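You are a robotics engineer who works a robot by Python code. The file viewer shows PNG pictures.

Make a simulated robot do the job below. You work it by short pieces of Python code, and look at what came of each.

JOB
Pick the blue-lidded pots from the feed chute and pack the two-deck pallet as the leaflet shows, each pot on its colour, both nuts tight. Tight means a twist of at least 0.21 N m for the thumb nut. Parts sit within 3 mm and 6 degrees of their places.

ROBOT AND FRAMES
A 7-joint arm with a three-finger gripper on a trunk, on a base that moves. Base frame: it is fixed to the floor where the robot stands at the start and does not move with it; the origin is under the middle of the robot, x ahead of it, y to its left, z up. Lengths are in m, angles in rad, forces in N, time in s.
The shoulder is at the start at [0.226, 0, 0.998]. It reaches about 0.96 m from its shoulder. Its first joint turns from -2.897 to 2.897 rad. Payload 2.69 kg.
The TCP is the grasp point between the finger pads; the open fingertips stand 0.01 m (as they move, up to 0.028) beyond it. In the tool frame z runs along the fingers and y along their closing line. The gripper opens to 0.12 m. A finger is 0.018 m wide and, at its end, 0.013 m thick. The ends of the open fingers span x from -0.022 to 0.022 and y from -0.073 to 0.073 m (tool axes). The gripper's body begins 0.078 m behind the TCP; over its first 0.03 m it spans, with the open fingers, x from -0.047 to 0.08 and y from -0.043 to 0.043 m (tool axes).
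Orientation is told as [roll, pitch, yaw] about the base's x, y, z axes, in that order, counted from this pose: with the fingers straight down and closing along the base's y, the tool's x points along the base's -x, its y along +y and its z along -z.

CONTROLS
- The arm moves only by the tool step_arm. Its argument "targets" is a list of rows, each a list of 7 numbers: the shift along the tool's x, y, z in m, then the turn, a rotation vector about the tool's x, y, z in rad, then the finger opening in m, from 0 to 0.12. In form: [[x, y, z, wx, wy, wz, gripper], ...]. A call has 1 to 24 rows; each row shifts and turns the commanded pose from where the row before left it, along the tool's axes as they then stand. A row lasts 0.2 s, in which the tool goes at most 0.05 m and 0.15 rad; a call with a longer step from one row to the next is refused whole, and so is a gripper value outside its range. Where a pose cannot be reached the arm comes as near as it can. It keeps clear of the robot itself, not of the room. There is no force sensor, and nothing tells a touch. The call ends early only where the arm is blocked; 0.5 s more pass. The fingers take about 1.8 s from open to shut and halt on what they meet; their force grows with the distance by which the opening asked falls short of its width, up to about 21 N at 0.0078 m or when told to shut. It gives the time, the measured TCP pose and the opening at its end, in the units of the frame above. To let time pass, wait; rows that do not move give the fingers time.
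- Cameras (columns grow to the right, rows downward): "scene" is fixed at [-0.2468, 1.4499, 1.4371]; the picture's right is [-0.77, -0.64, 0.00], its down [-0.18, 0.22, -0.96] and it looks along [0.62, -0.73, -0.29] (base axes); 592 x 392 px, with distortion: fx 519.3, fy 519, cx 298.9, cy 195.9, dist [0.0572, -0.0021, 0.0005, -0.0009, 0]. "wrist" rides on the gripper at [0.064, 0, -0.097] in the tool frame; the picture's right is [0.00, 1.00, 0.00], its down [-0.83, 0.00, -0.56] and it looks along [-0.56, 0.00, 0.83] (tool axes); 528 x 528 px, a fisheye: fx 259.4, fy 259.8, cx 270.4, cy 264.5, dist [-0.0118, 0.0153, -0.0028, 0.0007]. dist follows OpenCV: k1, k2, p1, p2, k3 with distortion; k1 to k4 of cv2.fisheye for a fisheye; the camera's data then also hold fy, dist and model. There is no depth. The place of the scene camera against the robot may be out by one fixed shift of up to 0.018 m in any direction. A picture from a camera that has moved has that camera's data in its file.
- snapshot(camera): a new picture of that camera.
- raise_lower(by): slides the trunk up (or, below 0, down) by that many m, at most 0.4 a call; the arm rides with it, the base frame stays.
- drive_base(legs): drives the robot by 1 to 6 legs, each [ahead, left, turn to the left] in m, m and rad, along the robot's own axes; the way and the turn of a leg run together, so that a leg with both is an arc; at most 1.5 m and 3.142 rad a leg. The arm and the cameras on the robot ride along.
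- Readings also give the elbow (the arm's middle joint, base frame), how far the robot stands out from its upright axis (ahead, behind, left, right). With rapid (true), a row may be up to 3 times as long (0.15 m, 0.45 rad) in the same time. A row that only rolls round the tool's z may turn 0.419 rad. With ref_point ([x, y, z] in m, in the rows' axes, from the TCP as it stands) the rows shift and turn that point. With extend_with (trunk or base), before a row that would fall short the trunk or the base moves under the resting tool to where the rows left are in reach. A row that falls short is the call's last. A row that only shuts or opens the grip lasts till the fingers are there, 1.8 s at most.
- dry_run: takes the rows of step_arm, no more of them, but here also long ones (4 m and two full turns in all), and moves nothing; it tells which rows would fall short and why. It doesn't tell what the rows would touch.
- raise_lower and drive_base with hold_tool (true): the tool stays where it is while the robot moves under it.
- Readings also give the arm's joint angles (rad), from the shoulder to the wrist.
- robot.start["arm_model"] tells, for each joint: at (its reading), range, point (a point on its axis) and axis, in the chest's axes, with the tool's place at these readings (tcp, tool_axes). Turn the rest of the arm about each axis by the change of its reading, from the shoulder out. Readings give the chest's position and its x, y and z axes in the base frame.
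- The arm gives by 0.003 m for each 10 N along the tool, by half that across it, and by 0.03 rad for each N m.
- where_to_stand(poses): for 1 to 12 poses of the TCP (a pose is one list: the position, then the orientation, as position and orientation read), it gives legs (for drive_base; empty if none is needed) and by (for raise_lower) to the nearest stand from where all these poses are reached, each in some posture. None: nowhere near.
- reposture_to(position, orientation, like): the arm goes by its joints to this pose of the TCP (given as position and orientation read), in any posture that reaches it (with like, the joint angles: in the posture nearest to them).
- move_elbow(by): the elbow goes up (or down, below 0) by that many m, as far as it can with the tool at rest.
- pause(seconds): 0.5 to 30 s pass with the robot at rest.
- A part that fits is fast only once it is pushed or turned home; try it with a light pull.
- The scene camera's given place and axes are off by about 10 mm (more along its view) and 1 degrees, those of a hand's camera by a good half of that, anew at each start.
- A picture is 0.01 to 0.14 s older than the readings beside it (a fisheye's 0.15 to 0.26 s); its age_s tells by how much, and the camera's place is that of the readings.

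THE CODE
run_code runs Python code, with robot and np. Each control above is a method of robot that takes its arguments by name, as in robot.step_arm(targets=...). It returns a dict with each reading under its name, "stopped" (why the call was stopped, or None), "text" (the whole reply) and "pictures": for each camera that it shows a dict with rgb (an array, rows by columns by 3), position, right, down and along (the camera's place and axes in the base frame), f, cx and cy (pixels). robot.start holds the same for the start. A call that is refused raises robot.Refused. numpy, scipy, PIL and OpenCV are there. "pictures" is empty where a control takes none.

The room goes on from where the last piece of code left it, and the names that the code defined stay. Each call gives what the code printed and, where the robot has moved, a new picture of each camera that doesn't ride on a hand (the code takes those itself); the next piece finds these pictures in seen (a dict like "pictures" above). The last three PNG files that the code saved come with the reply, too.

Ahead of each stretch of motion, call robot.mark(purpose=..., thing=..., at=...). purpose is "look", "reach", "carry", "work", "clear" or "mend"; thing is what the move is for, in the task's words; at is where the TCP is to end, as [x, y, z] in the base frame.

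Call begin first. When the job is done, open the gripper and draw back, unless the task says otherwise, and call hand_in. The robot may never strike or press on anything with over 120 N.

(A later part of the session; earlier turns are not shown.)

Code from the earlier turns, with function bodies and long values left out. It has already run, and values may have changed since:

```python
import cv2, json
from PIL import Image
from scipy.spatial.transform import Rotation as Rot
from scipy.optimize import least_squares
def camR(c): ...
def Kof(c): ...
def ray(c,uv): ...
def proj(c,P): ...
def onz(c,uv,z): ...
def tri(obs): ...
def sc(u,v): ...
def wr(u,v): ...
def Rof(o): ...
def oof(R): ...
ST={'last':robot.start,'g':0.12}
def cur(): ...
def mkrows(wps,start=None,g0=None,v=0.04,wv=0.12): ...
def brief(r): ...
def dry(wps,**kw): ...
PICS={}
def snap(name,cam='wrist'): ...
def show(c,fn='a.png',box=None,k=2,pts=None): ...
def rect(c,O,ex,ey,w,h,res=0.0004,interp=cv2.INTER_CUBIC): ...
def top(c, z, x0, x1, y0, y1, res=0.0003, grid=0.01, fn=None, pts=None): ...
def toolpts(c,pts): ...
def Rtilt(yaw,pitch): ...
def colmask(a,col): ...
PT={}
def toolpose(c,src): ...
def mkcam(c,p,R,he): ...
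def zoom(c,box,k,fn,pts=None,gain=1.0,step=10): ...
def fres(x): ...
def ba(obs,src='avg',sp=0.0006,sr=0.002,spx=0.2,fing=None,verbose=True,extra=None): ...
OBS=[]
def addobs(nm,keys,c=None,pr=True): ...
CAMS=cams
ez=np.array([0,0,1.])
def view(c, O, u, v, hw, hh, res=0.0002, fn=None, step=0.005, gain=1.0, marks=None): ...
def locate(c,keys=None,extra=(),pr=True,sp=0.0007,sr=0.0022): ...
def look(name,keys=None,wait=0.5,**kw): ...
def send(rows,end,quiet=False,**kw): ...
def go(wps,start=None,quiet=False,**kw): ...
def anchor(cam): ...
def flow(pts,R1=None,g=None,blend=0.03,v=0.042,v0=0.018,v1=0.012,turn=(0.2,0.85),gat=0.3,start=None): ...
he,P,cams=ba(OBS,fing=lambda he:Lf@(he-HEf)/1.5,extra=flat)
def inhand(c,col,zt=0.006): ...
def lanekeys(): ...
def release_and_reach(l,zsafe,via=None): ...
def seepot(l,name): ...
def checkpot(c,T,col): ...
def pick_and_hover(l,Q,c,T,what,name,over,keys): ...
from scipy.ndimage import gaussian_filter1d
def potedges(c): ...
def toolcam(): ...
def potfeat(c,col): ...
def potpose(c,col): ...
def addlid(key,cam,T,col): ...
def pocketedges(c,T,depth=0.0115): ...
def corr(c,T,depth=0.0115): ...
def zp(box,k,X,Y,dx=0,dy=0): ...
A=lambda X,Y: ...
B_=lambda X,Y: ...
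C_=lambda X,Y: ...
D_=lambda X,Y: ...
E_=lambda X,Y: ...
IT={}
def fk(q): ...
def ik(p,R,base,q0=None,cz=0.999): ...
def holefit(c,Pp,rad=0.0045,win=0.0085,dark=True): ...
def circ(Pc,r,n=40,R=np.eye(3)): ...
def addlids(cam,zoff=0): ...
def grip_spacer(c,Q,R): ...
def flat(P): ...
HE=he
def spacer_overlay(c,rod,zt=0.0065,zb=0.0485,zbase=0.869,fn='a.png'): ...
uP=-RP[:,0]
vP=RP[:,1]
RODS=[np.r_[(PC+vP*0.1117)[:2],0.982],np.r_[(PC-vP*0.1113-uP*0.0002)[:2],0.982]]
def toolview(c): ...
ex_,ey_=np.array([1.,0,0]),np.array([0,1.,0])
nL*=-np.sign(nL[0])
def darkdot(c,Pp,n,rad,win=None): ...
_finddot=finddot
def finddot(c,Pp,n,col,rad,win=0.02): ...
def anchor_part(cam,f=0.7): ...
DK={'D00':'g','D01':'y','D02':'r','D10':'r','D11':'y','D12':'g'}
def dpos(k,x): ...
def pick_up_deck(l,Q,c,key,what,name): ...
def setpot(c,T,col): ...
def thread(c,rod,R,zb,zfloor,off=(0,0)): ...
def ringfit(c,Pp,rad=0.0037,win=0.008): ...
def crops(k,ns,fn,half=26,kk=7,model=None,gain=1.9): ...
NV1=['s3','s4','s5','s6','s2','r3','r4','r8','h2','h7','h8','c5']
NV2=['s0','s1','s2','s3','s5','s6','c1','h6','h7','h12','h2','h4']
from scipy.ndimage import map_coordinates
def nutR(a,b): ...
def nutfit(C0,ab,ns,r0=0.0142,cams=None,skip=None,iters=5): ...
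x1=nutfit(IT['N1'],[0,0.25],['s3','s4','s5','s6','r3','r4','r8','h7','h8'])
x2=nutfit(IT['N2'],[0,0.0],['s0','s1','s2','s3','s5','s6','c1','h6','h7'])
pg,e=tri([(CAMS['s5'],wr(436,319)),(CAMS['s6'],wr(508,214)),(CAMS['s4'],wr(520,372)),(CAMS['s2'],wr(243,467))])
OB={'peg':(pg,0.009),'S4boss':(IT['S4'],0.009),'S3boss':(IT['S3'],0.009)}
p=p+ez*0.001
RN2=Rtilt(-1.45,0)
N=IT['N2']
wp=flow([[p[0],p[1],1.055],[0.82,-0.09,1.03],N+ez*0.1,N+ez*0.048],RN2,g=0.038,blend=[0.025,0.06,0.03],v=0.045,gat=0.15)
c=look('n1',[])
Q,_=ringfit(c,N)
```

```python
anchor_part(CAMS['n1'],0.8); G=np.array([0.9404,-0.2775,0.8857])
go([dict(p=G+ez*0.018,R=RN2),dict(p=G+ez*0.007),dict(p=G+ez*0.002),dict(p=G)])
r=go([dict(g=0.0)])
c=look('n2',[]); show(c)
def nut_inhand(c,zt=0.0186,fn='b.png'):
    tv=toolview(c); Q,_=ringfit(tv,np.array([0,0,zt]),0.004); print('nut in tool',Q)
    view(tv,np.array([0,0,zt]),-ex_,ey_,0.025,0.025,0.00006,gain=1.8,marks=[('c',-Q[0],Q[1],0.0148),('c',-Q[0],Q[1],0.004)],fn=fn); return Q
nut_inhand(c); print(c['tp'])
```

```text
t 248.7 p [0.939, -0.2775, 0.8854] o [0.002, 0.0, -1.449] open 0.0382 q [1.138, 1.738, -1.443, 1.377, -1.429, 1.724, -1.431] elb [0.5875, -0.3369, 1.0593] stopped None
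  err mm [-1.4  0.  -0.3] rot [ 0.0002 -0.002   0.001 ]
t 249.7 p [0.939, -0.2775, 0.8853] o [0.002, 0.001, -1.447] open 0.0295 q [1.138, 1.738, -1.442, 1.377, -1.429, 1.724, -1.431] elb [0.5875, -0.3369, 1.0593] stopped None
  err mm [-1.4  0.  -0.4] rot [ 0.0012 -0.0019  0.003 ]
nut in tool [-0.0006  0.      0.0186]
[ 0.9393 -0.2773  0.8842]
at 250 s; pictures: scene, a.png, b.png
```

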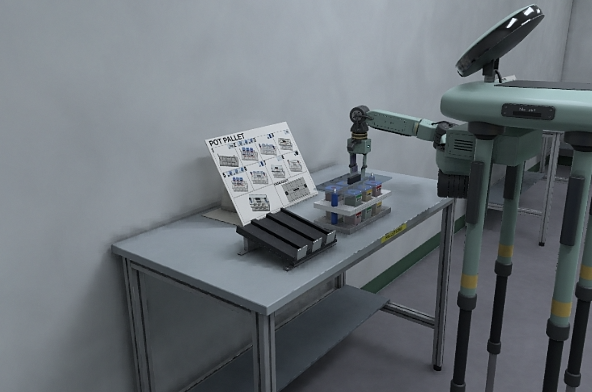

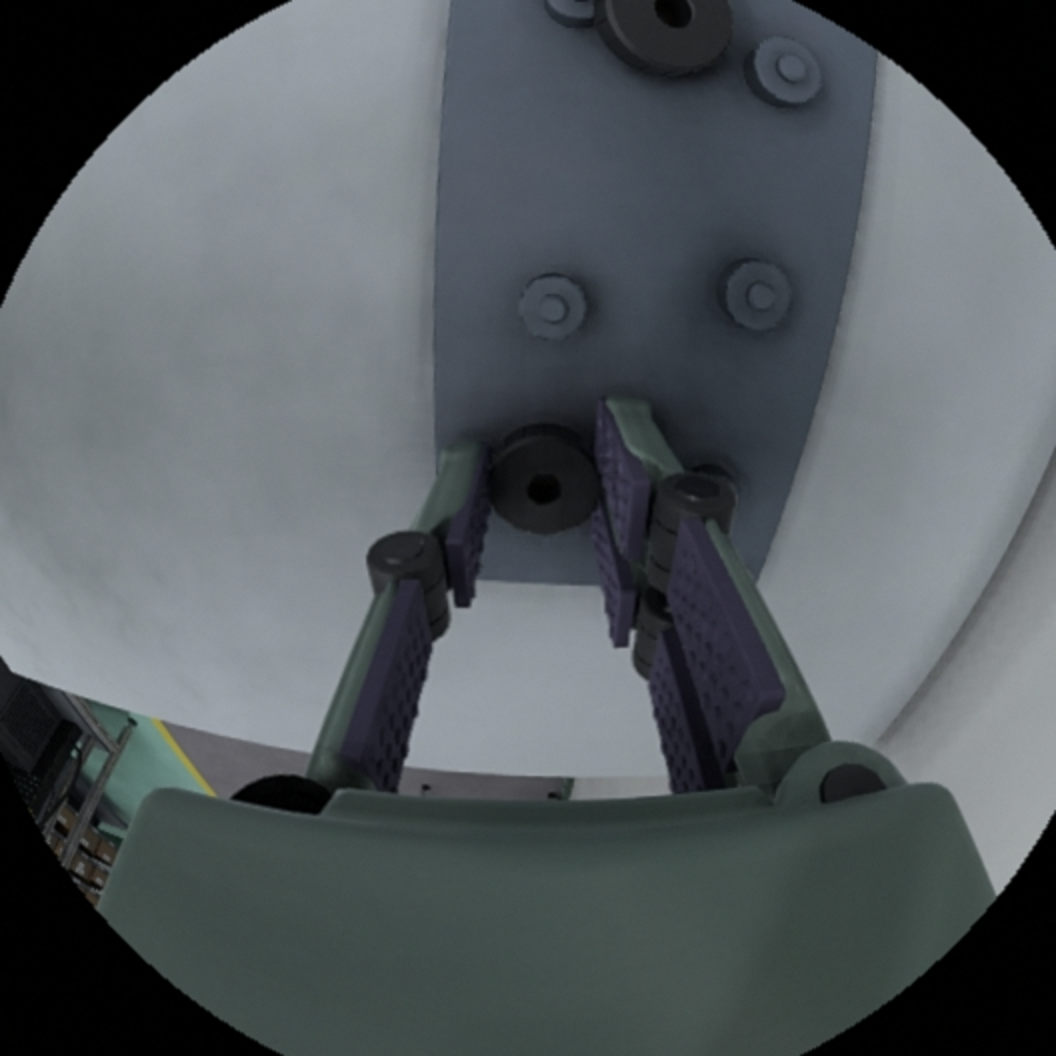

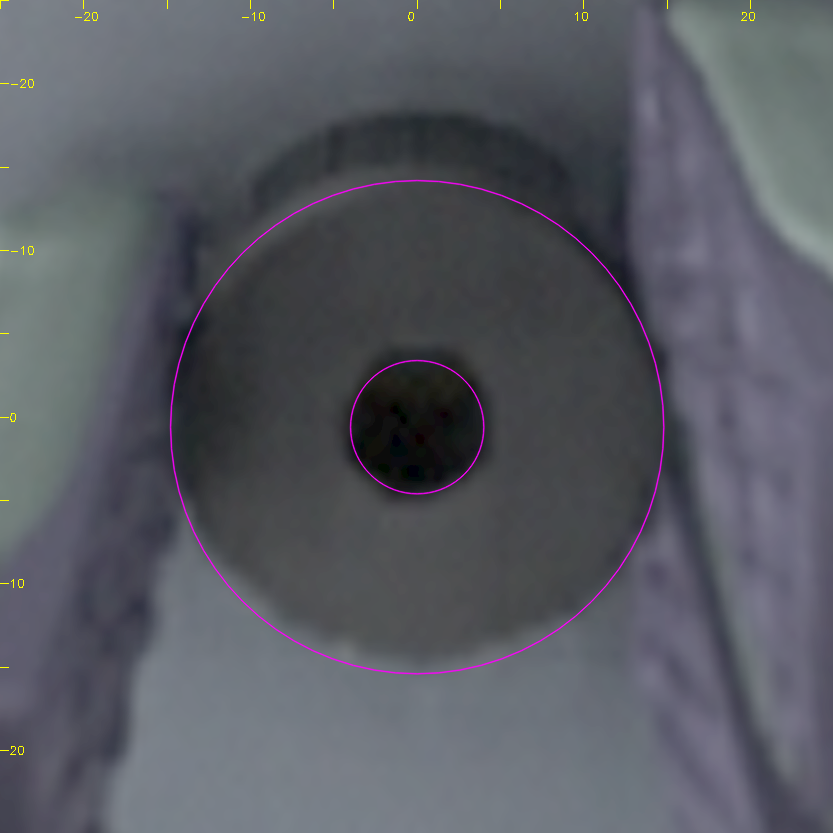

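```python
p,R=ST['cmd']; RODS[1]=RODS[1]-uP*0.0003
H=RODS[1]+ez*(0.032+0.007); RT=Rtilt(0.8,0)
robot.mark(purpose='carry',thing='thumb nut onto the right rod',at=list(RODS[1]+ez*0.03))
wp=flow([p+ez*0.09,[0.82,-0.13,1.045],H+ez*0.022,H],RT,blend=[0.06,0.05,0.018],v0=0.012,v1=0.007,turn=(0.04,0.93))
d=dry(wp,start=ST['cmd']); assert 'every row' in d['text']
go(wp); c=look('n3',['I0','I1']); print(c['tp']-H,oof(c['tR'])-oof(RT)); show(c,pts=proj(c,RODS+[PT['U'+k[1:]]['P'] for k in DK])); nut_inhand(c,0.018)
```

```text
26 every row is in reach
t 256.4 p [0.6835, 0.0148, 1.0203] o [0.0, 0.0, 0.801] open 0.0295 q [1.089, 1.901, -0.892, 2.229, -0.871, 1.843, -2.583] elb [0.5869, -0.316, 1.1364] stopped None
  err mm [-1.  -0.7 -0.7] rot [0.    0.    0.001]
locate ['I0', 'I1'] d [ 0.2  0.2  0.4  0.8 -1.2  0.4] rms 0.08 tcp [0.6835 0.0153 1.0198] [ 0.0004 -0.002   0.8038]
[-0.0009 -0.0003 -0.0012] [ 0.0004 -0.002   0.0038]
nut in tool [-0.0017  0.0005  0.018 ]
at 257 s; pictures: scene, a.png, b.png
```

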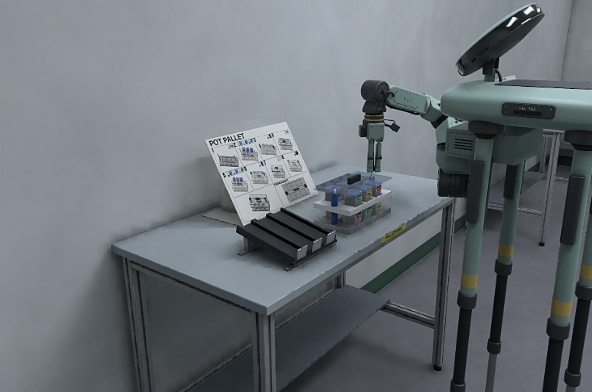

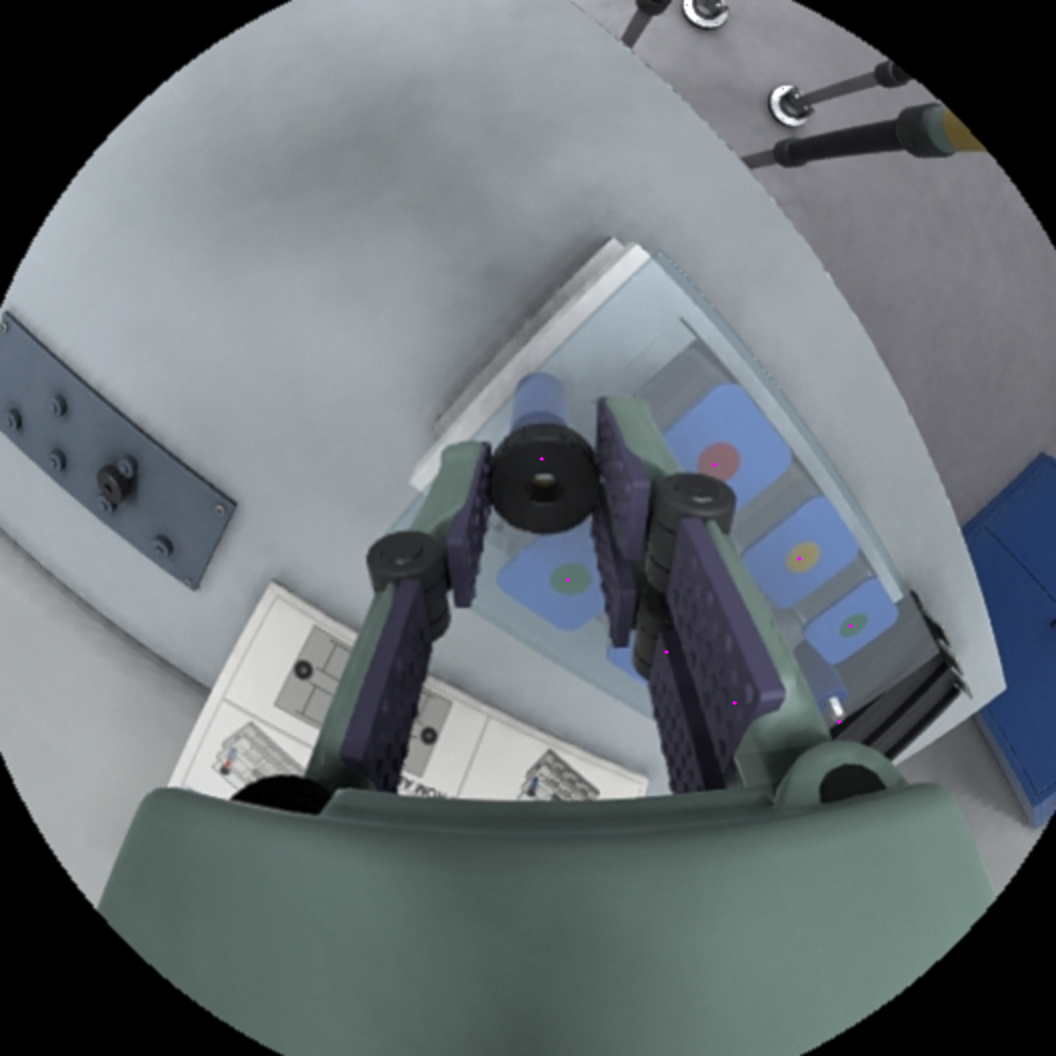

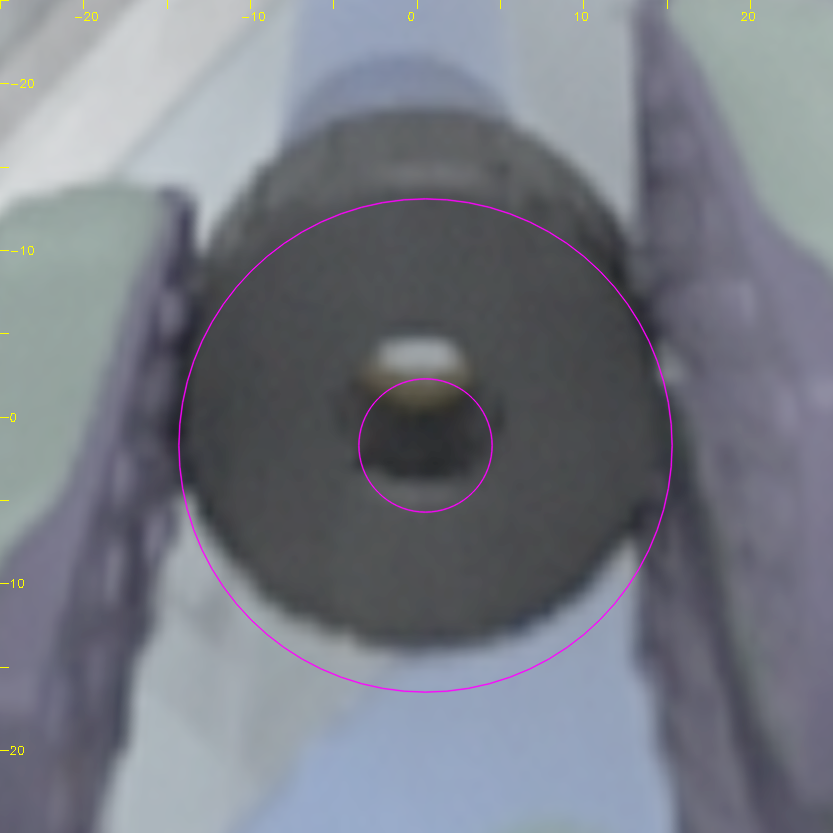

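```python
_cm=colmask
def colmask(a,col):
    if col in 'rgy': return _cm(a,col)
    f=a.astype(float); b=f[...,2]-0.5*(f[...,0]+f[...,1]); lo,hi=np.percentile(b,12),np.percentile(b,80)
    return b<(lo+hi)/2 if hi-lo>20 else np.zeros(b.shape,bool)
UK=['U'+k[1:] for k in DK]
UO=[]
for k in UK:
    col=DK['D'+k[1:]]; PT[k]['col']='x'; PT[k]['rad']=0.008; o=[]
    for n in ('r5','r6','r7','r8','c3','c4','c5','n3'):
        f=_finddot(CAMS[n],PT[k]['P'],ez,'x',0.008,win=0.014)
        if f is not None and abs(f[1]/0.008-1)<0.05: o.append((n,f[0])); UO.append((n,k,f[0],0.3))
    if len(o)>1:
        Pp,e=tri([(CAMS[n],uv) for n,uv in o]); print(k,[n for n,_ in o],Pp,np.round((Pp-P['D'+k[1:]])@np.c_[uP,vP,ez]*1e3,1),np.array(e).ravel())
for n in ('r5','r6','r7','r8','c3','c4','c5','n3','d5','d6','h7','h8'):
    for k in ('I0','I1'):
        f=finddot(CAMS[n],PT[k]['P'],nL,'k',0.007)
        if f is not None: UO.append((n,k,f[0],0.35))
UO+=[o for o in OBS if o[1] in('I0','I1') or (o[0] in('r1','r3') and o[1][0]=='T')]
he2,P3,cams=ba(UO,fing=lambda he:(he-HE)/np.array([3e-4,2e-4,6e-4,1e-3,1e-3,1e-3]),sp=0.0006,extra=lambda Q:np.r_[np.concatenate([(Q[k]-PT[k]['P'])/0.0002 for k in Q if k[0]=='T']),(lambda z:(z-z.mean())/0.0002)(np.array([Q[k][2] for k in Q if k[0]=='U']))])
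for k in P3: print(k,P3[k],np.round((P3[k]-PT[k]['P'])*1e3,1))
c=cams['n3']; print(c['tp'],(RODS[1]-c['tp'])@c['tR'])
zoom(c,(235,175,310,275),10,'a.png',gain=1.3,pts=proj(c,np.vstack([circ(np.r_[RODS[1][:2],0.9675],0.01,30),circ(np.r_[RODS[1][:2],0.9265],0.01,30)])))
```

```text
U00 ['r5', 'r6', 'n3'] [0.641  0.1884 0.9658] [ 1.2  1.1 50.8] [ 0.  -0.7 -0.3 -0.7 -0.6  0.6]
U01 ['r5', 'r6', 'r7', 'r8', 'c3', 'c4', 'c5', 'n3'] [0.6432 0.1265 0.9656] [ 0.3  1.  50.6] [-0.5 -0.9 -0.9 -1.   1.1 -0.3  0.8 -1.1 -0.5  0.2  0.3 -0.3 -0.2 -0.2 -0.7  0.3]
U02 ['r5', 'r6', 'r7', 'r8'] [0.6475 0.0643 0.9656] [ 1.4  0.6 50.6] [-0.5 -0.6 -0.7 -0.6  1.3 -0.4  1.  -1.1]
U10 ['r5', 'c3', 'c4', 'c5'] [0.7131 0.191  0.9663] [ 1.6  0.  51.3] [-0.6 -0.4 -0.3 -0.1  0.7 -0.3  0.2 -0.3]
U11 ['r5', 'r6', 'r7', 'r8'] [0.7154 0.1288 0.9654] [ 0.7 -0.3 50.4] [-0.1 -0.6 -0.4 -0.6  1.  -0.1  0.7 -0.5]
U12 ['r5', 'r6', 'r7', 'r8', 'n3'] [0.7183 0.0659 0.9654] [ 0.5 -1.4 50.4] [-0.3 -0.6 -0.6 -0.6  0.8 -0.4  0.6 -1.  -0.6  0.2]
avg cost 11.9 n 122 he [ 0.003  -0.0004 -0.0031 -0.0019 -0.0032  0.0056] sd [0.0002 0.0002 0.0004 0.0006 0.0008 0.0008]
   a2 [ 0.1  0.   0.1 -0.3 -0.5  0.3]
   a3 [ 0.  -0.   0.2 -0.9 -0.9 -0.1]
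   a5 [-0.  -0.   0.  -0.2 -0.1 -0.5]
   c3 [-0.3 -0.2  0.2 -0.3 -0.1 -0. ]
   c4 [ 0.3  0.2 -0.   0.1  0.1 -0.6]
   c5 [-0.2  0.2 -0.3  0.2  1.  -0. ]
   d5 [ 0.2 -0.3  0.3 -0.4 -1.1 -1.1]
   d6 [-0.   0.2 -0.1  0.5  0.5  0.8]
   h7 [ 0.  -0.  -0.  -0.   0.1 -0. ]
   h8 [-0.1  0.1 -0.2  0.1  0.8  0.2]
   n3 [ 0.7  0.1  0.2  0.6 -1.   0.3]
   r1 [-0.2  0.3 -0.   0.6  0.1  0.2]
   r3 [ 1.  -0.4 -0.4 -0.9 -0.2 -0.9]
   r5 [-0.7 -0.1  0.1  0.   0.1  0.6]
   r6 [-0.1 -0.2  0.3 -0.1 -0.7  0.6]
   r7 [ 0.5  0.1 -0.2 -0.2 -0.5 -1. ]
   r8 [ 0.2  0.2 -0.   0.   0.1 -0.8]
   s1 [ 0.2 -0.4 -0.2 -1.1 -0.2 -0.6]
   s2 [-0.1  0.2  0.2  0.4  0.   0.2]
   s3 [-0.2 -0.2 -0.2 -0.4  0.1  0.4]
U00 [0.6408 0.188  0.9655] [-0.8 -0.2  0.5]
U01 [0.6432 0.1263 0.9655] [-0.9 -0.2  0.5]
U02 [0.6473 0.0642 0.9656] [-1.  -0.1  0.6]
U10 [0.7132 0.1908 0.9655] [-0.9 -0.3  0.6]
U11 [0.7153 0.1285 0.9656] [-1.  -0.1  0.6]
U12 [0.7183 0.0657 0.9656] [-0.9 -0.   0.6]
I0 [0.9565 0.0434 0.8925] [-0.2 -0.5  0.5]
I1 [0.9478 0.1562 0.8926] [ 0.1 -0.3  0.1]
T01 [0.645  0.1247 0.9074] [ 0.  0. -0.]
T02 [0.6457 0.0624 0.9074] [-0. -0.  0.]
T11 [0.7167 0.1282 0.9074] [-0.1  0.  -0. ]
T12 [0.7187 0.0659 0.9074] [-0. -0.  0.]
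[0.684  0.0151 1.0196] [-0.0005 -0.      0.0376]
at 257 s; pictures: a.png
```

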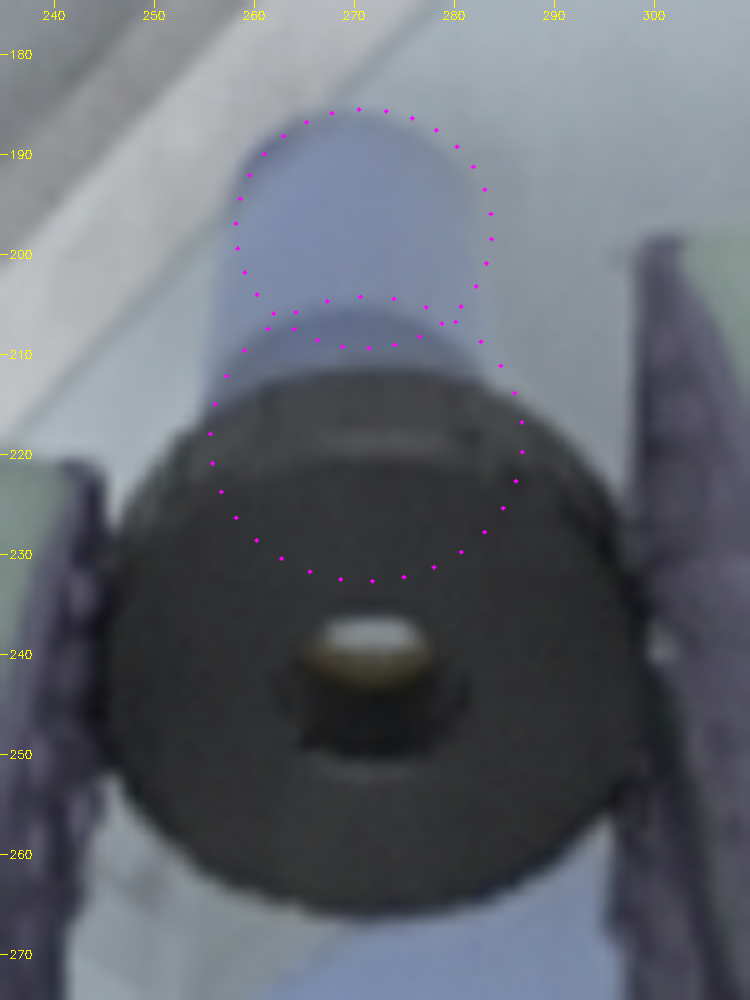

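```python
HE=he2; CAMS.update(cams)
for k in UK+['I0','I1']: PT[k]['P']=P3[k]; PT[k]['sd']=0.3
_fd2=finddot
def finddot(c,Pp,n,col,rad,win=0.02):
    if col=='x':
        f=_finddot(c,Pp,n,'x',rad,win=0.014); return f if f is not None and abs(f[1]/rad-1)<0.05 else None
    return _fd2(c,Pp,n,col,rad,win)
BK=UK+['I0','I1']
c=CAMS['n3']; anchor_part(c,0.9)
xy=(RODS[1]-RT@np.array([0.0003,0.0002,0]))[:2]
go([dict(p=[*xy,1.016],R=RT),dict(p=[*xy,1.013]),dict(p=[*xy,1.0102],n=2)])
c=look('n4',BK); print(c['tp']-ST['cmd'][0]); 
def nutzoom(names,fn='a.png',box=(235,190,310,275),k=6,gain=1.9):
    ims=[zoom(PICS[n],box,k,None,gain=gain) for n in names]
    for a,n in zip(ims,names): cv2.putText(a,n,(a.shape[1]-70,a.shape[0]-10),0,0.6,(255,255,255),1)
    while len(ims)>3 and len(ims)%3: ims.append(np.zeros_like(ims[0]))
    Image.fromarray(np.vstack([np.hstack(ims[i:i+3]) for i in range(0,len(ims),3)])).save(fn)
nutzoom(['n2','n3','n4'])
```

```text
t 257.9 p [0.6853, 0.0153, 1.0103] o [-0.002, 0.0, 0.801] open 0.0295 q [1.089, 1.887, -0.909, 2.248, -0.89, 1.833, -2.58] elb [0.5853, -0.3177, 1.1306] stopped None
  err mm [ 0.5 -0.3  0.1] rot [-0.0014 -0.0014  0.001 ]
locate ['U00', 'U01', 'U12', 'I0', 'I1'] d [ 0.5 -0.8  0.1 -0.  -1.2  0.2] rms 0.08 tcp [0.6852 0.0148 1.0097] [-0.0021 -0.0014  0.8034]
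[ 0.0003 -0.0008 -0.0005]
at 258 s; pictures: scene, a.png
```

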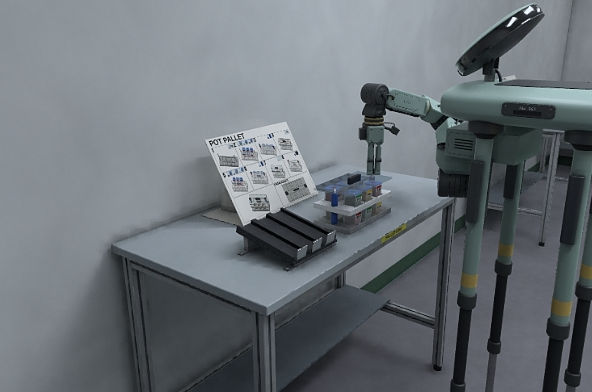

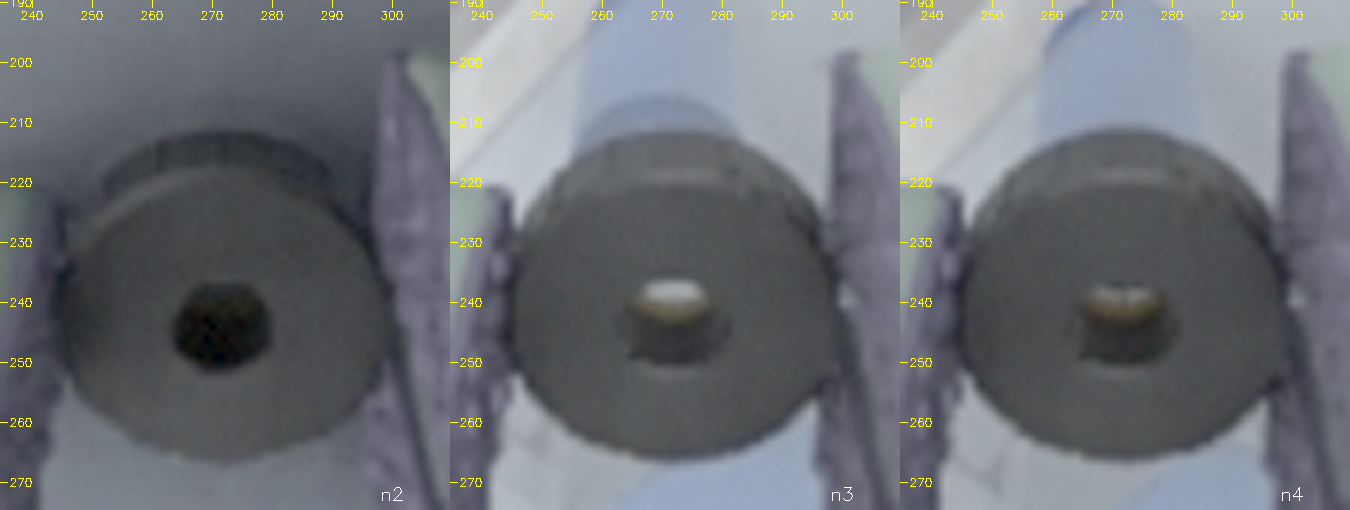

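```python
p,R=ST['cmd']; go([dict(p=p+[-0.0002,0.0006,-0.003],n=2)])
c=look('n5',BK); print(c['tp']-ST['cmd'][0],(RODS[1]-c['tp'])@c['tR']); nutzoom(['n3','n4','n5'])
```

```text
t 258.9 p [0.6853, 0.0153, 1.0103] o [0.0, -0.002, 0.8] open 0.0295 q [1.087, 1.888, -0.911, 2.248, -0.892, 1.833, -2.578] elb [0.5877, -0.3138, 1.1324] stopped None
  err mm [ 0.7 -0.9  3.1] rot [ 0.0014 -0.0014  0.    ]
locate ['U00', 'U01', 'U12', 'I0', 'I1'] d [ 0.1 -0.7 -0.4 -1.2 -1.2  0.4] rms 0.08 tcp [0.6852 0.0147 1.0097] [-0.0026 -0.0012  0.8028]
[ 0.0006 -0.0015  0.0025] [-0.      0.0012  0.0277]
at 259 s; pictures: scene, a.png
```

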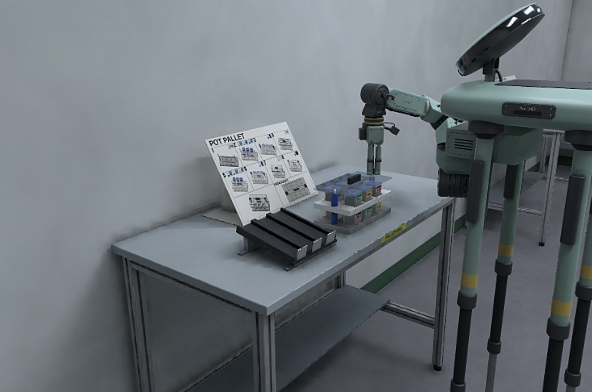

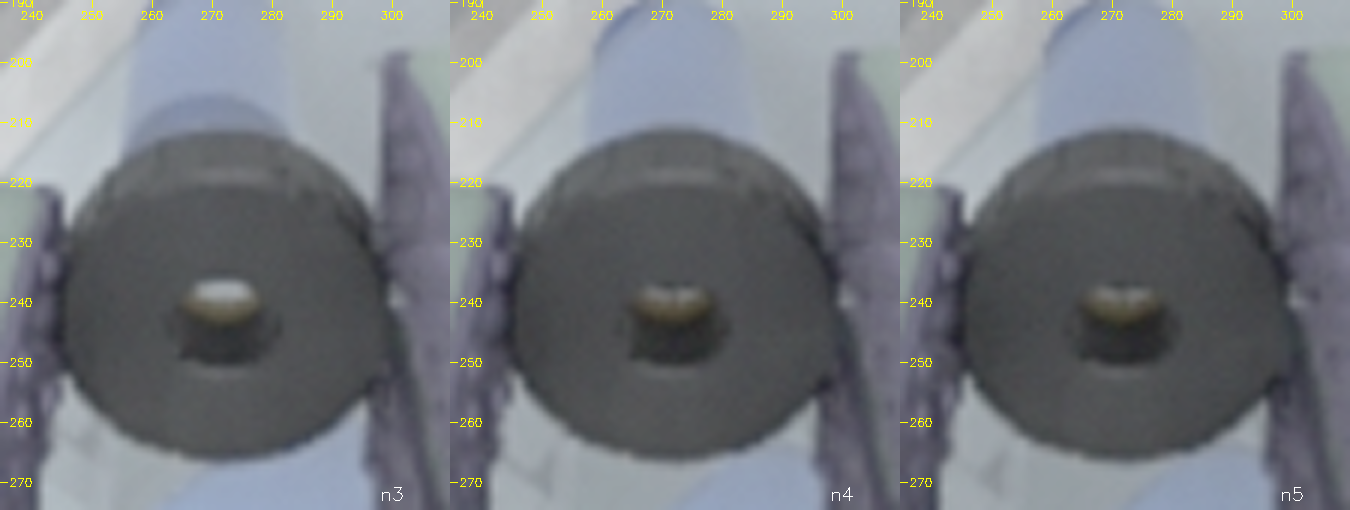

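```python
robot.mark(purpose='work',thing='thumb nut on the right rod',at=[0.685,0.015,1.002])
def roll(ang,step=0.41,g=None,quiet=False,pre=None,post=None):
    p,R=ST['cmd']; n=int(np.ceil(abs(ang)/step)); g=ST['g'] if g is None else g
    rows=[[0,0,0,0,0,ang/n,g]]*n
    return send(rows,(p,R@Rot.from_rotvec([0,0,ang]).as_matrix(),g),quiet)
p,R=ST['cmd']
rows,end=mkrows([dict(p=p+[0.0002,-0.0007,0.0004])],start=ST['cmd']); ang=5.2; n=15
rows+=[[0,0,0,0,0,ang/n,0.0]]*n
d=robot.dry_run(targets=rows); print(d['text']); assert 'every row' in d['text']
send(rows,(end[0],end[1]@Rot.from_rotvec([0,0,ang]).as_matrix(),0.0))
c=look('n6',BK); print(c['tp']-ST['cmd'][0],(RODS[1]-c['tp'])@c['tR']); nutzoom(['n4','n5','n6']); show(c,'b.png')
```

```text
every row is in reach
t 263.1 p [0.685, 0.0152, 1.0097] o [0.003, 0.001, 1.881] open 0.0292 q [1.182, 2.007, -0.948, 2.248, -0.84, 1.719, 2.527] elb [0.5555, -0.3103, 1.1682] stopped None
  err mm [ 0.2 -0.3  2.1] rot [-0.0019  0.0025 -0.0022]
locate ['U00', 'U01', 'I0', 'I1'] d [ 0.1 -1.1 -0.2 -0.9 -1.1 -0.9] rms 0.08 tcp [0.6846 0.0145 1.0087] [0.0005 0.0024 1.8798]
[-0.0002 -0.0009  0.0011] [-0.001  -0.0002  0.0267]
at 264 s; pictures: scene, a.png, b.png
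```

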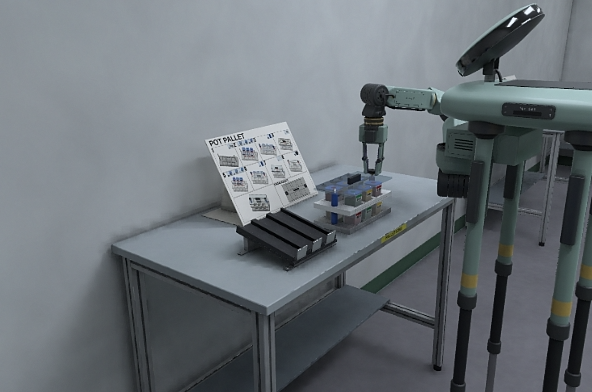

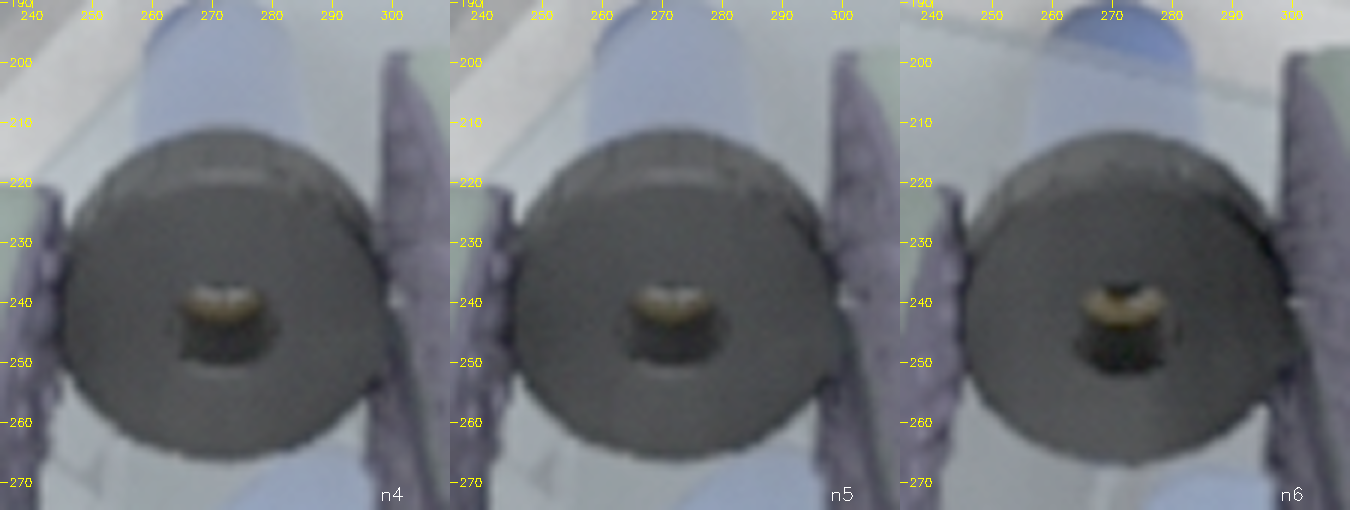

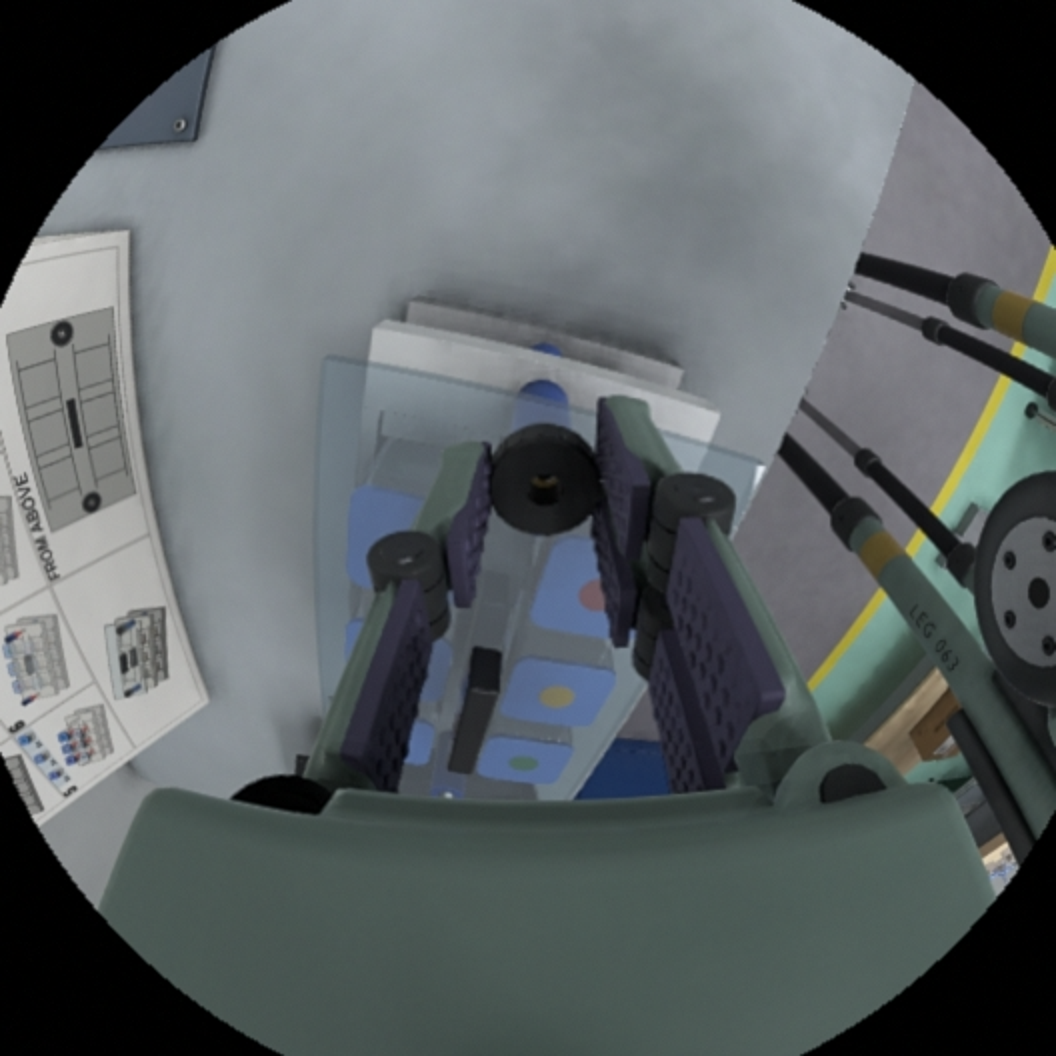

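```python
p,R=ST['cmd']; go([dict(p=p+[0,-0.0005,0.0042],n=2)])
c=look('n7',BK); print(c['tp'],c['tp']-ST['cmd'][0]); nutzoom(['n5','n6','n7'])
```

```text
t 264.1 p [0.6851, 0.0152, 1.0097] o [0.001, 0.001, 1.878] open 0.0292 q [1.185, 2.011, -0.946, 2.248, -0.836, 1.719, 2.529] elb [0.5535, -0.3139, 1.1689] stopped None
  err mm [ 0.3  0.2 -2.1] rot [-0.0013  0.0006 -0.0052]
locate ['U00', 'U01', 'I0', 'I1'] d [ 0.1 -1.  -0.2 -0.9 -1.1 -0.8] rms 0.08 tcp [0.6846 0.0146 1.0088] [0.0004 0.0021 1.8801]
[0.6846 0.0146 1.0088] [-0.0003 -0.0004 -0.003 ]
at 265 s; pictures: scene, a.png
```

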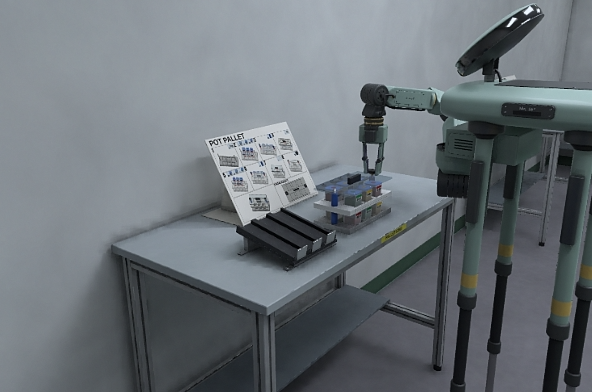

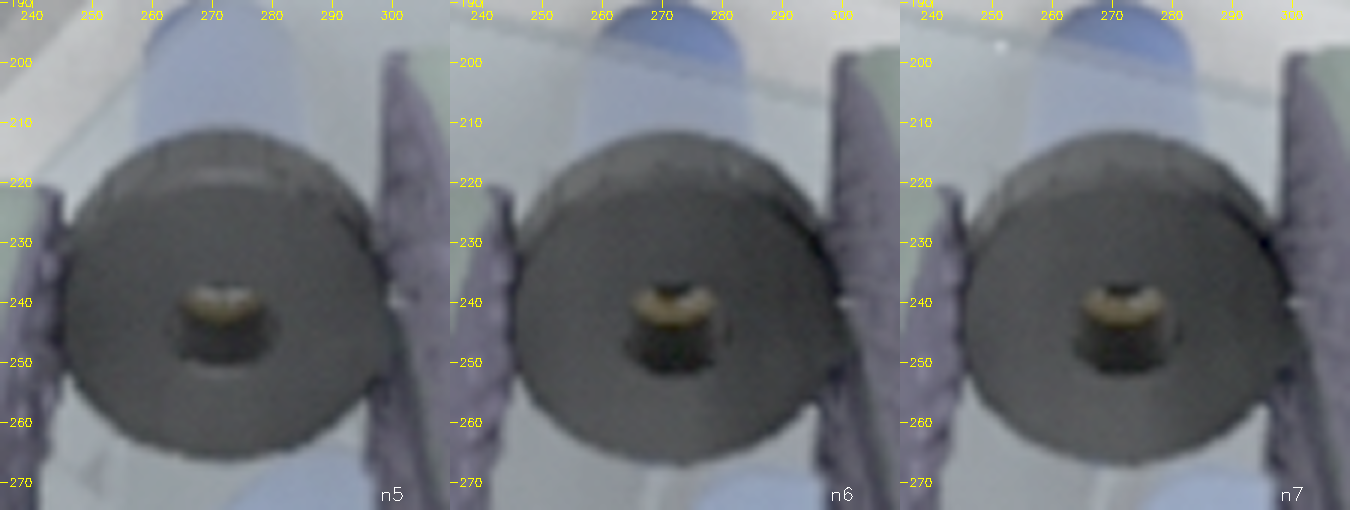

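```python
NUT=dict(z=1.0087,xy=np.array([0.6848,0.0150]),turn=5.2,pitch=0.00125,i=0)
def yawerr(r=None):
    r=ST['last'] if r is None else r
    return Rot.from_matrix(ST['cmd'][1].T@Rof(r['orientation'])).as_rotvec()[2]
def rewind(q7=-2.72):
    p,R=ST['cmd']; tp=np.r_[NUT['xy'],NUT['z']]
    rows,end=mkrows([dict(p=tp,g=0.038),dict(g=0.038)],start=ST['cmd'])
    ang=q7-ST['last']['joint angles'][6]; n=int(np.ceil(abs(ang)/0.415)); rows+=[[0,0,0,0,0,ang/n,0.038]]*n
    r=send(rows,(end[0],end[1]@Rot.from_rotvec([0,0,ang]).as_matrix(),0.038),True); assert not r['stopped']
def stroke(ang,grip=True,step=0.415,name=None):
    p,R=ST['cmd']; dz=NUT['pitch']*ang/2/np.pi; n=int(np.ceil(ang/step))
    rows=([[0,0,0,0,0,0,0.0]] if grip else [])+[[0,0,dz*0.8,0,0,0,0.0]]*(1 if grip else 0)+[[0,0,0,0,0,ang/n,0.0]]*n
    r=send(rows,(p-ez*(dz*0.8 if grip else 0),R@Rot.from_rotvec([0,0,ang]).as_matrix(),0.0),True); assert not r['stopped']
    NUT['i']+=1; NUT['turn']+=ang; NUT['z']-=dz; name=name or 'k%d'%NUT['i']
    c=look(name,BK,pr=False); ye=Rot.from_matrix(ST['cmd'][1].T@c['tR']).as_rotvec()[2]
    print(name,'t',ST['last']['clock'],'turns %.2f'%(NUT['turn']/2/np.pi),'tcp',c['tp'],'dz vs plan %.1f'%((c['tp'][2]-NUT['z'])*1e3),'lag read %.4f cam %.4f'%(yawerr(),ye),'q7',ST['last']['joint angles'][6],'open',ST['last']['opening'])
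    return c,ye
for i in range(3):
    rewind(); c,ye=stroke(5.4)
    if ye<-0.008: break
nutzoom(['n6']+['k%d'%(j+1) for j in range(NUT['i'])])
```

```text
k1 t 272.7 turns 1.69 tcp [0.6847 0.0146 1.0075] dz vs plan -0.1 lag read 0.0042 cam 0.0029 q7 2.628 open 0.0294
k2 t 280.9 turns 2.55 tcp [0.6846 0.0148 1.0069] dz vs plan 0.4 lag read 0.0062 cam 0.0033 q7 2.67 open 0.0293
k3 t 289.2 turns 3.41 tcp [0.6846 0.015  1.0056] dz vs plan 0.2 lag read 0.0042 cam 0.0019 q7 2.686 open 0.0297
at 289 s; pictures: scene, a.png
```

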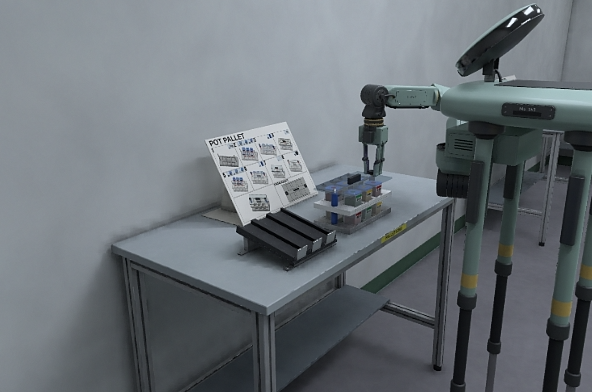

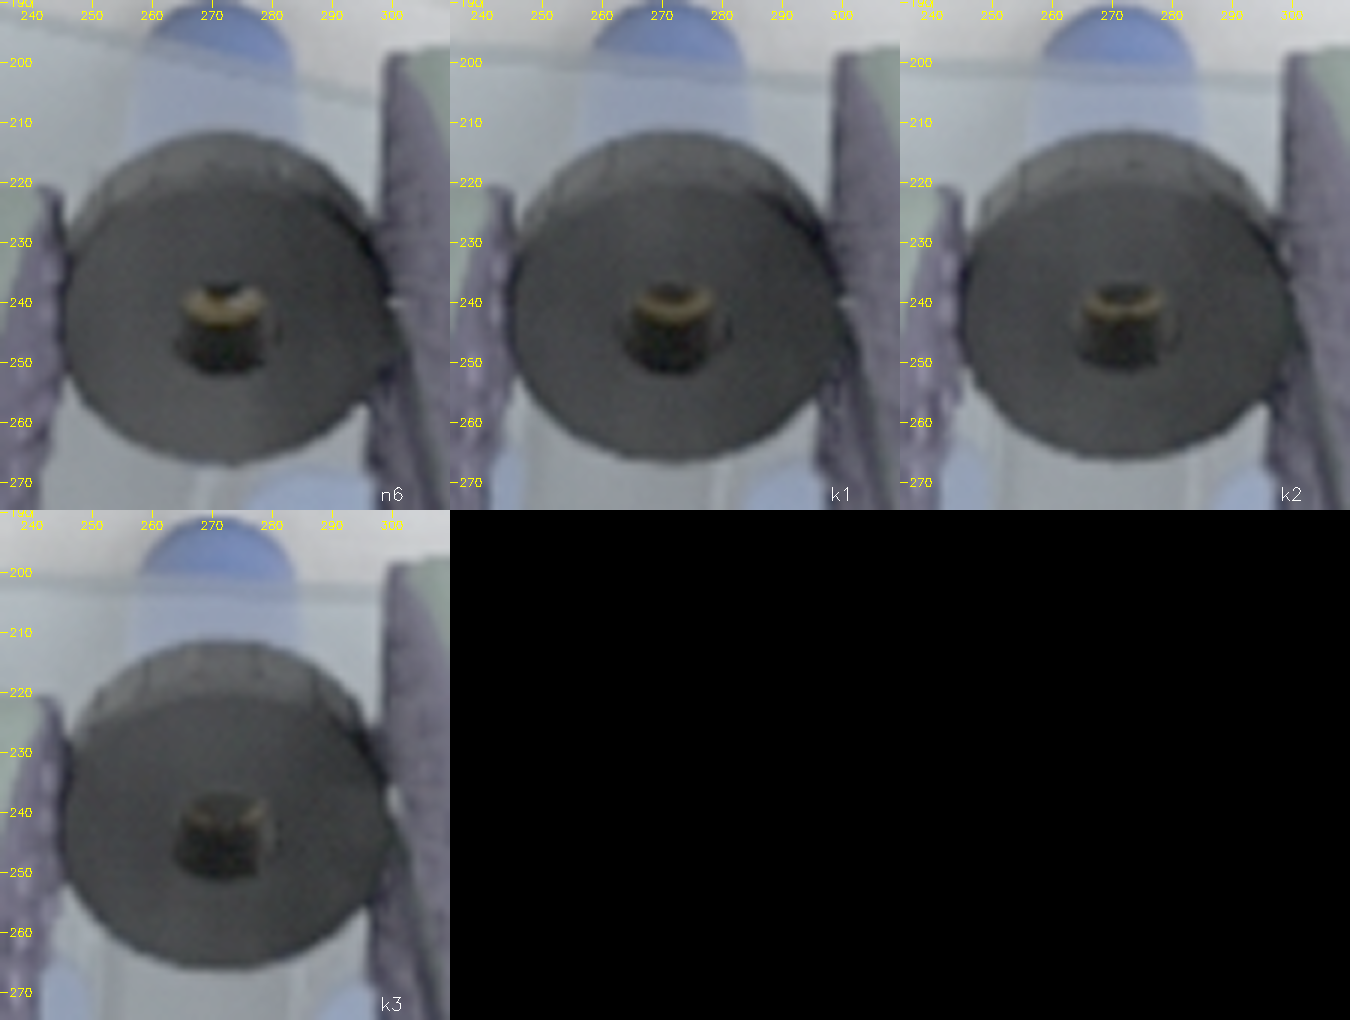

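```python
def knurl(c,zt=0.018):
    tv=toolview(c); th=np.radians(np.arange(-55,55.1,0.5)); out=0
    for z in np.linspace(0.002,0.0065,8):
        uv=proj(tv,np.c_[0.0148*np.cos(th),0.0148*np.sin(th)+0.0002,0*th+zt+z]); out=out+map_coordinates(c['rgb'].astype(float).mean(2),[uv[:,1],uv[:,0]],order=3)
    out=np.log(out/8); return out-gaussian_filter1d(out,14)
i0=NUT['i']
rewind(); c,ye=stroke(5.4)
done=ye<-0.004
if not done:
    rewind(); c,ye=stroke(2.7); done=ye<-0.004
if not done:
    c,ye=stroke(2.7,grip=False); done=ye<-0.004
print(done); nutzoom(['k%d'%(j+1) for j in range(i0,NUT['i'])])
```

```text
k4 t 297.6 turns 4.27 tcp [0.6847 0.0144 1.0043] dz vs plan -0.1 lag read 0.0072 cam 0.0033 q7 2.71 open 0.0293
k5 t 304.9 turns 4.70 tcp [0.6848 0.0152 1.0039] dz vs plan 0.0 lag read 0.0040 cam 0.0015 q7 0.009 open 0.0293
k6 t 307.2 turns 5.12 tcp [0.6847 0.0145 1.0039] dz vs plan 0.6 lag read 0.0062 cam 0.0053 q7 2.672 open 0.0293
False
at 307 s; pictures: scene, a.png
```

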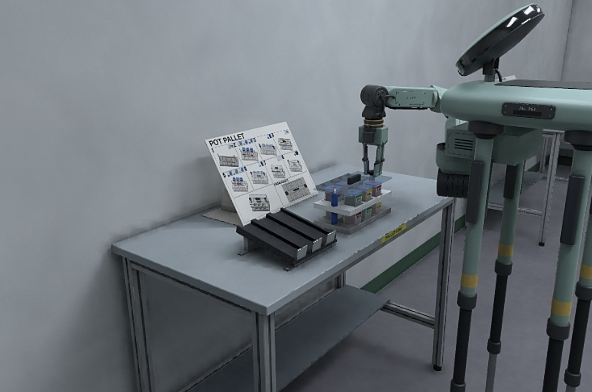

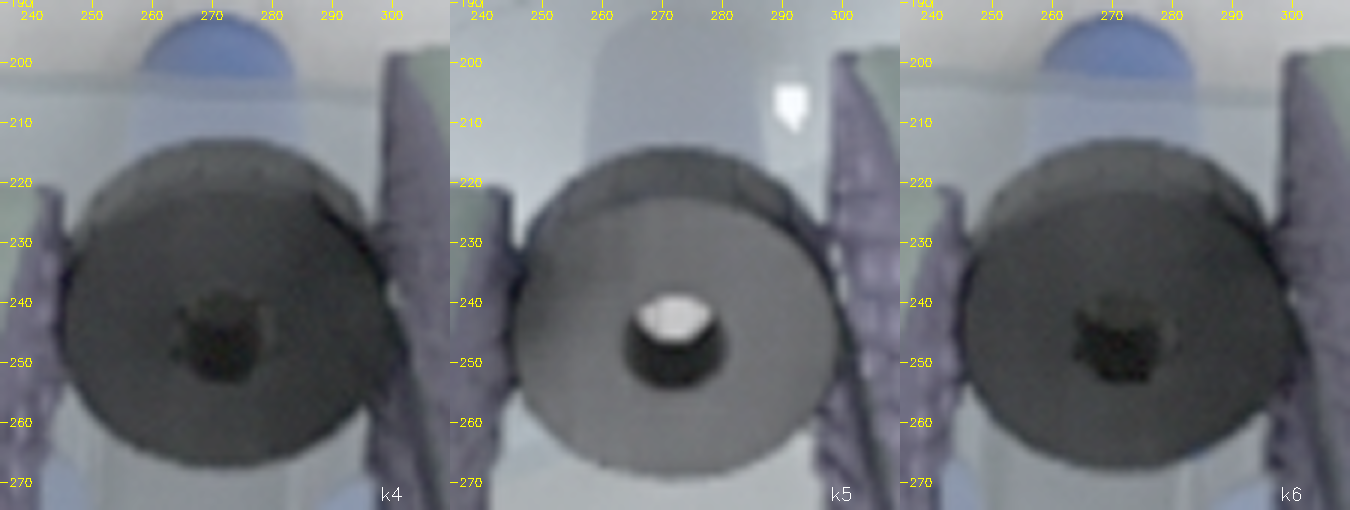

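```python
import matplotlib; 
```

```text
Traceback (most recent call last):
  File "code92", line 2, in <module>
    import matplotlib;
    ^^^^^^^^^^^^^^^^^
ModuleNotFoundError: No module named 'matplotlib'
at 307 s; pictures: none, as the robot has not moved
```

```python
def avgsnap(name,n=8):
    acc=0
    for i in range(n): acc=acc+robot.snapshot(camera='wrist')['pictures']['wrist']['rgb'].astype(float)
    return acc/n
def nutcenter(c):
    # outline: near (lower rim) and far (top rim) edges along the centre column
    a=c['rgb'][:,268:276].astype(float).mean((1,2)); g=np.gradient(gaussian_filter1d(a,0.7))
    def pk(s,lo,hi):
        i=lo+np.argmax(s[lo:hi]); y0,y1,y2=s[i-1:i+2]; return i+0.5*(y0-y2)/(y0-2*y1+y2)
    return pk(-g,204,218),pk(g,260,274)
def unwrap(c,dx=0,zt=0.018):
    tv=toolview(c); th=np.radians(np.arange(-70,70.1,0.2)); rows=[]
    for z in np.linspace(-0.001,0.010,70):
        uv=proj(tv,np.c_[0.0148*np.cos(th)+dx,0.0148*np.sin(th)+0.0002,0*th+zt+z]); rows.append(map_coordinates(c['rgb'].astype(float).mean(2),[uv[:,1],uv[:,0]],order=3))
    a=np.array(rows); m=gaussian_filter1d(a,45,axis=1); return np.clip(128+(a/m-1)*900,0,255).astype(np.uint8)
ims=[]
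for n in ['n3','n5','n6','n7','k1','k2','k3','k4','k5','k6']:
    c=CAMS[n]; v0,v1=nutcenter(c); tc=toolcam(); r_=ray(tc,(272,v1))[0]; o=tc['position']
    rod=(np.r_[0.6847,0.0147,0.982]-c['tp'])@c['tR']; xx=rod[0] if n!='n3' else 0.0003
    zt=o[2]+r_[2]*(xx-0.0146-o[0])/r_[0]
    print(n,'edges %.2f %.2f'%(v0,v1),'rod in tool',np.round(rod[:2]*1e3,1),'zt %.1f'%(zt*1e3),'nut top %.4f'%(c['tp'][2]-zt),'tcp z %.4f'%c['tp'][2],'yaw %.3f'%oof(c['tR'])[2])
    a=unwrap(c,xx,zt); cv2.putText(a,n,(5,15),0,0.5,255,1); ims.append(a); ims.append(np.zeros((4,a.shape[1]),np.uint8))
Image.fromarray(np.vstack(ims)).resize((1051,1110)).save('a.png')
```

```text
n3 edges 211.19 266.67 rod in tool [-0.1 -0.8] zt 18.2 nut top 1.0014 tcp z 1.0196 yaw 0.804
n5 edges 210.86 266.64 rod in tool [0.4 0.4] zt 18.1 nut top 0.9916 tcp z 1.0097 yaw 0.803
n6 edges 211.22 267.36 rod in tool [-0.2 -0.2] zt 18.2 nut top 0.9905 tcp z 1.0087 yaw 1.880
n7 edges 211.24 267.44 rod in tool [-0.1 -0.2] zt 18.1 nut top 0.9907 tcp z 1.0088 yaw 1.880
k1 edges 211.13 266.92 rod in tool [-0. -0.] zt 18.4 nut top 0.9891 tcp z 1.0075 yaw 1.729
k2 edges 211.12 266.44 rod in tool [ 0.  -0.1] zt 18.8 nut top 0.9881 tcp z 1.0069 yaw 1.677
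k3 edges 211.06 266.43 rod in tool [ 0.2 -0.1] zt 18.6 nut top 0.9870 tcp z 1.0056 yaw 1.668
k4 edges 212.54 267.90 rod in tool [-0.3 -0.1] zt 17.8 nut top 0.9864 tcp z 1.0043 yaw 1.673
k5 edges 213.92 269.56 rod in tool [-0.4  0.1] zt 16.5 nut top 0.9874 tcp z 1.0039 yaw -1.878
k6 edges 212.60 268.39 rod in tool [-0.3 -0. ] zt 17.3 nut top 0.9866 tcp z 1.0039 yaw 1.701
at 307 s; pictures: a.png
```

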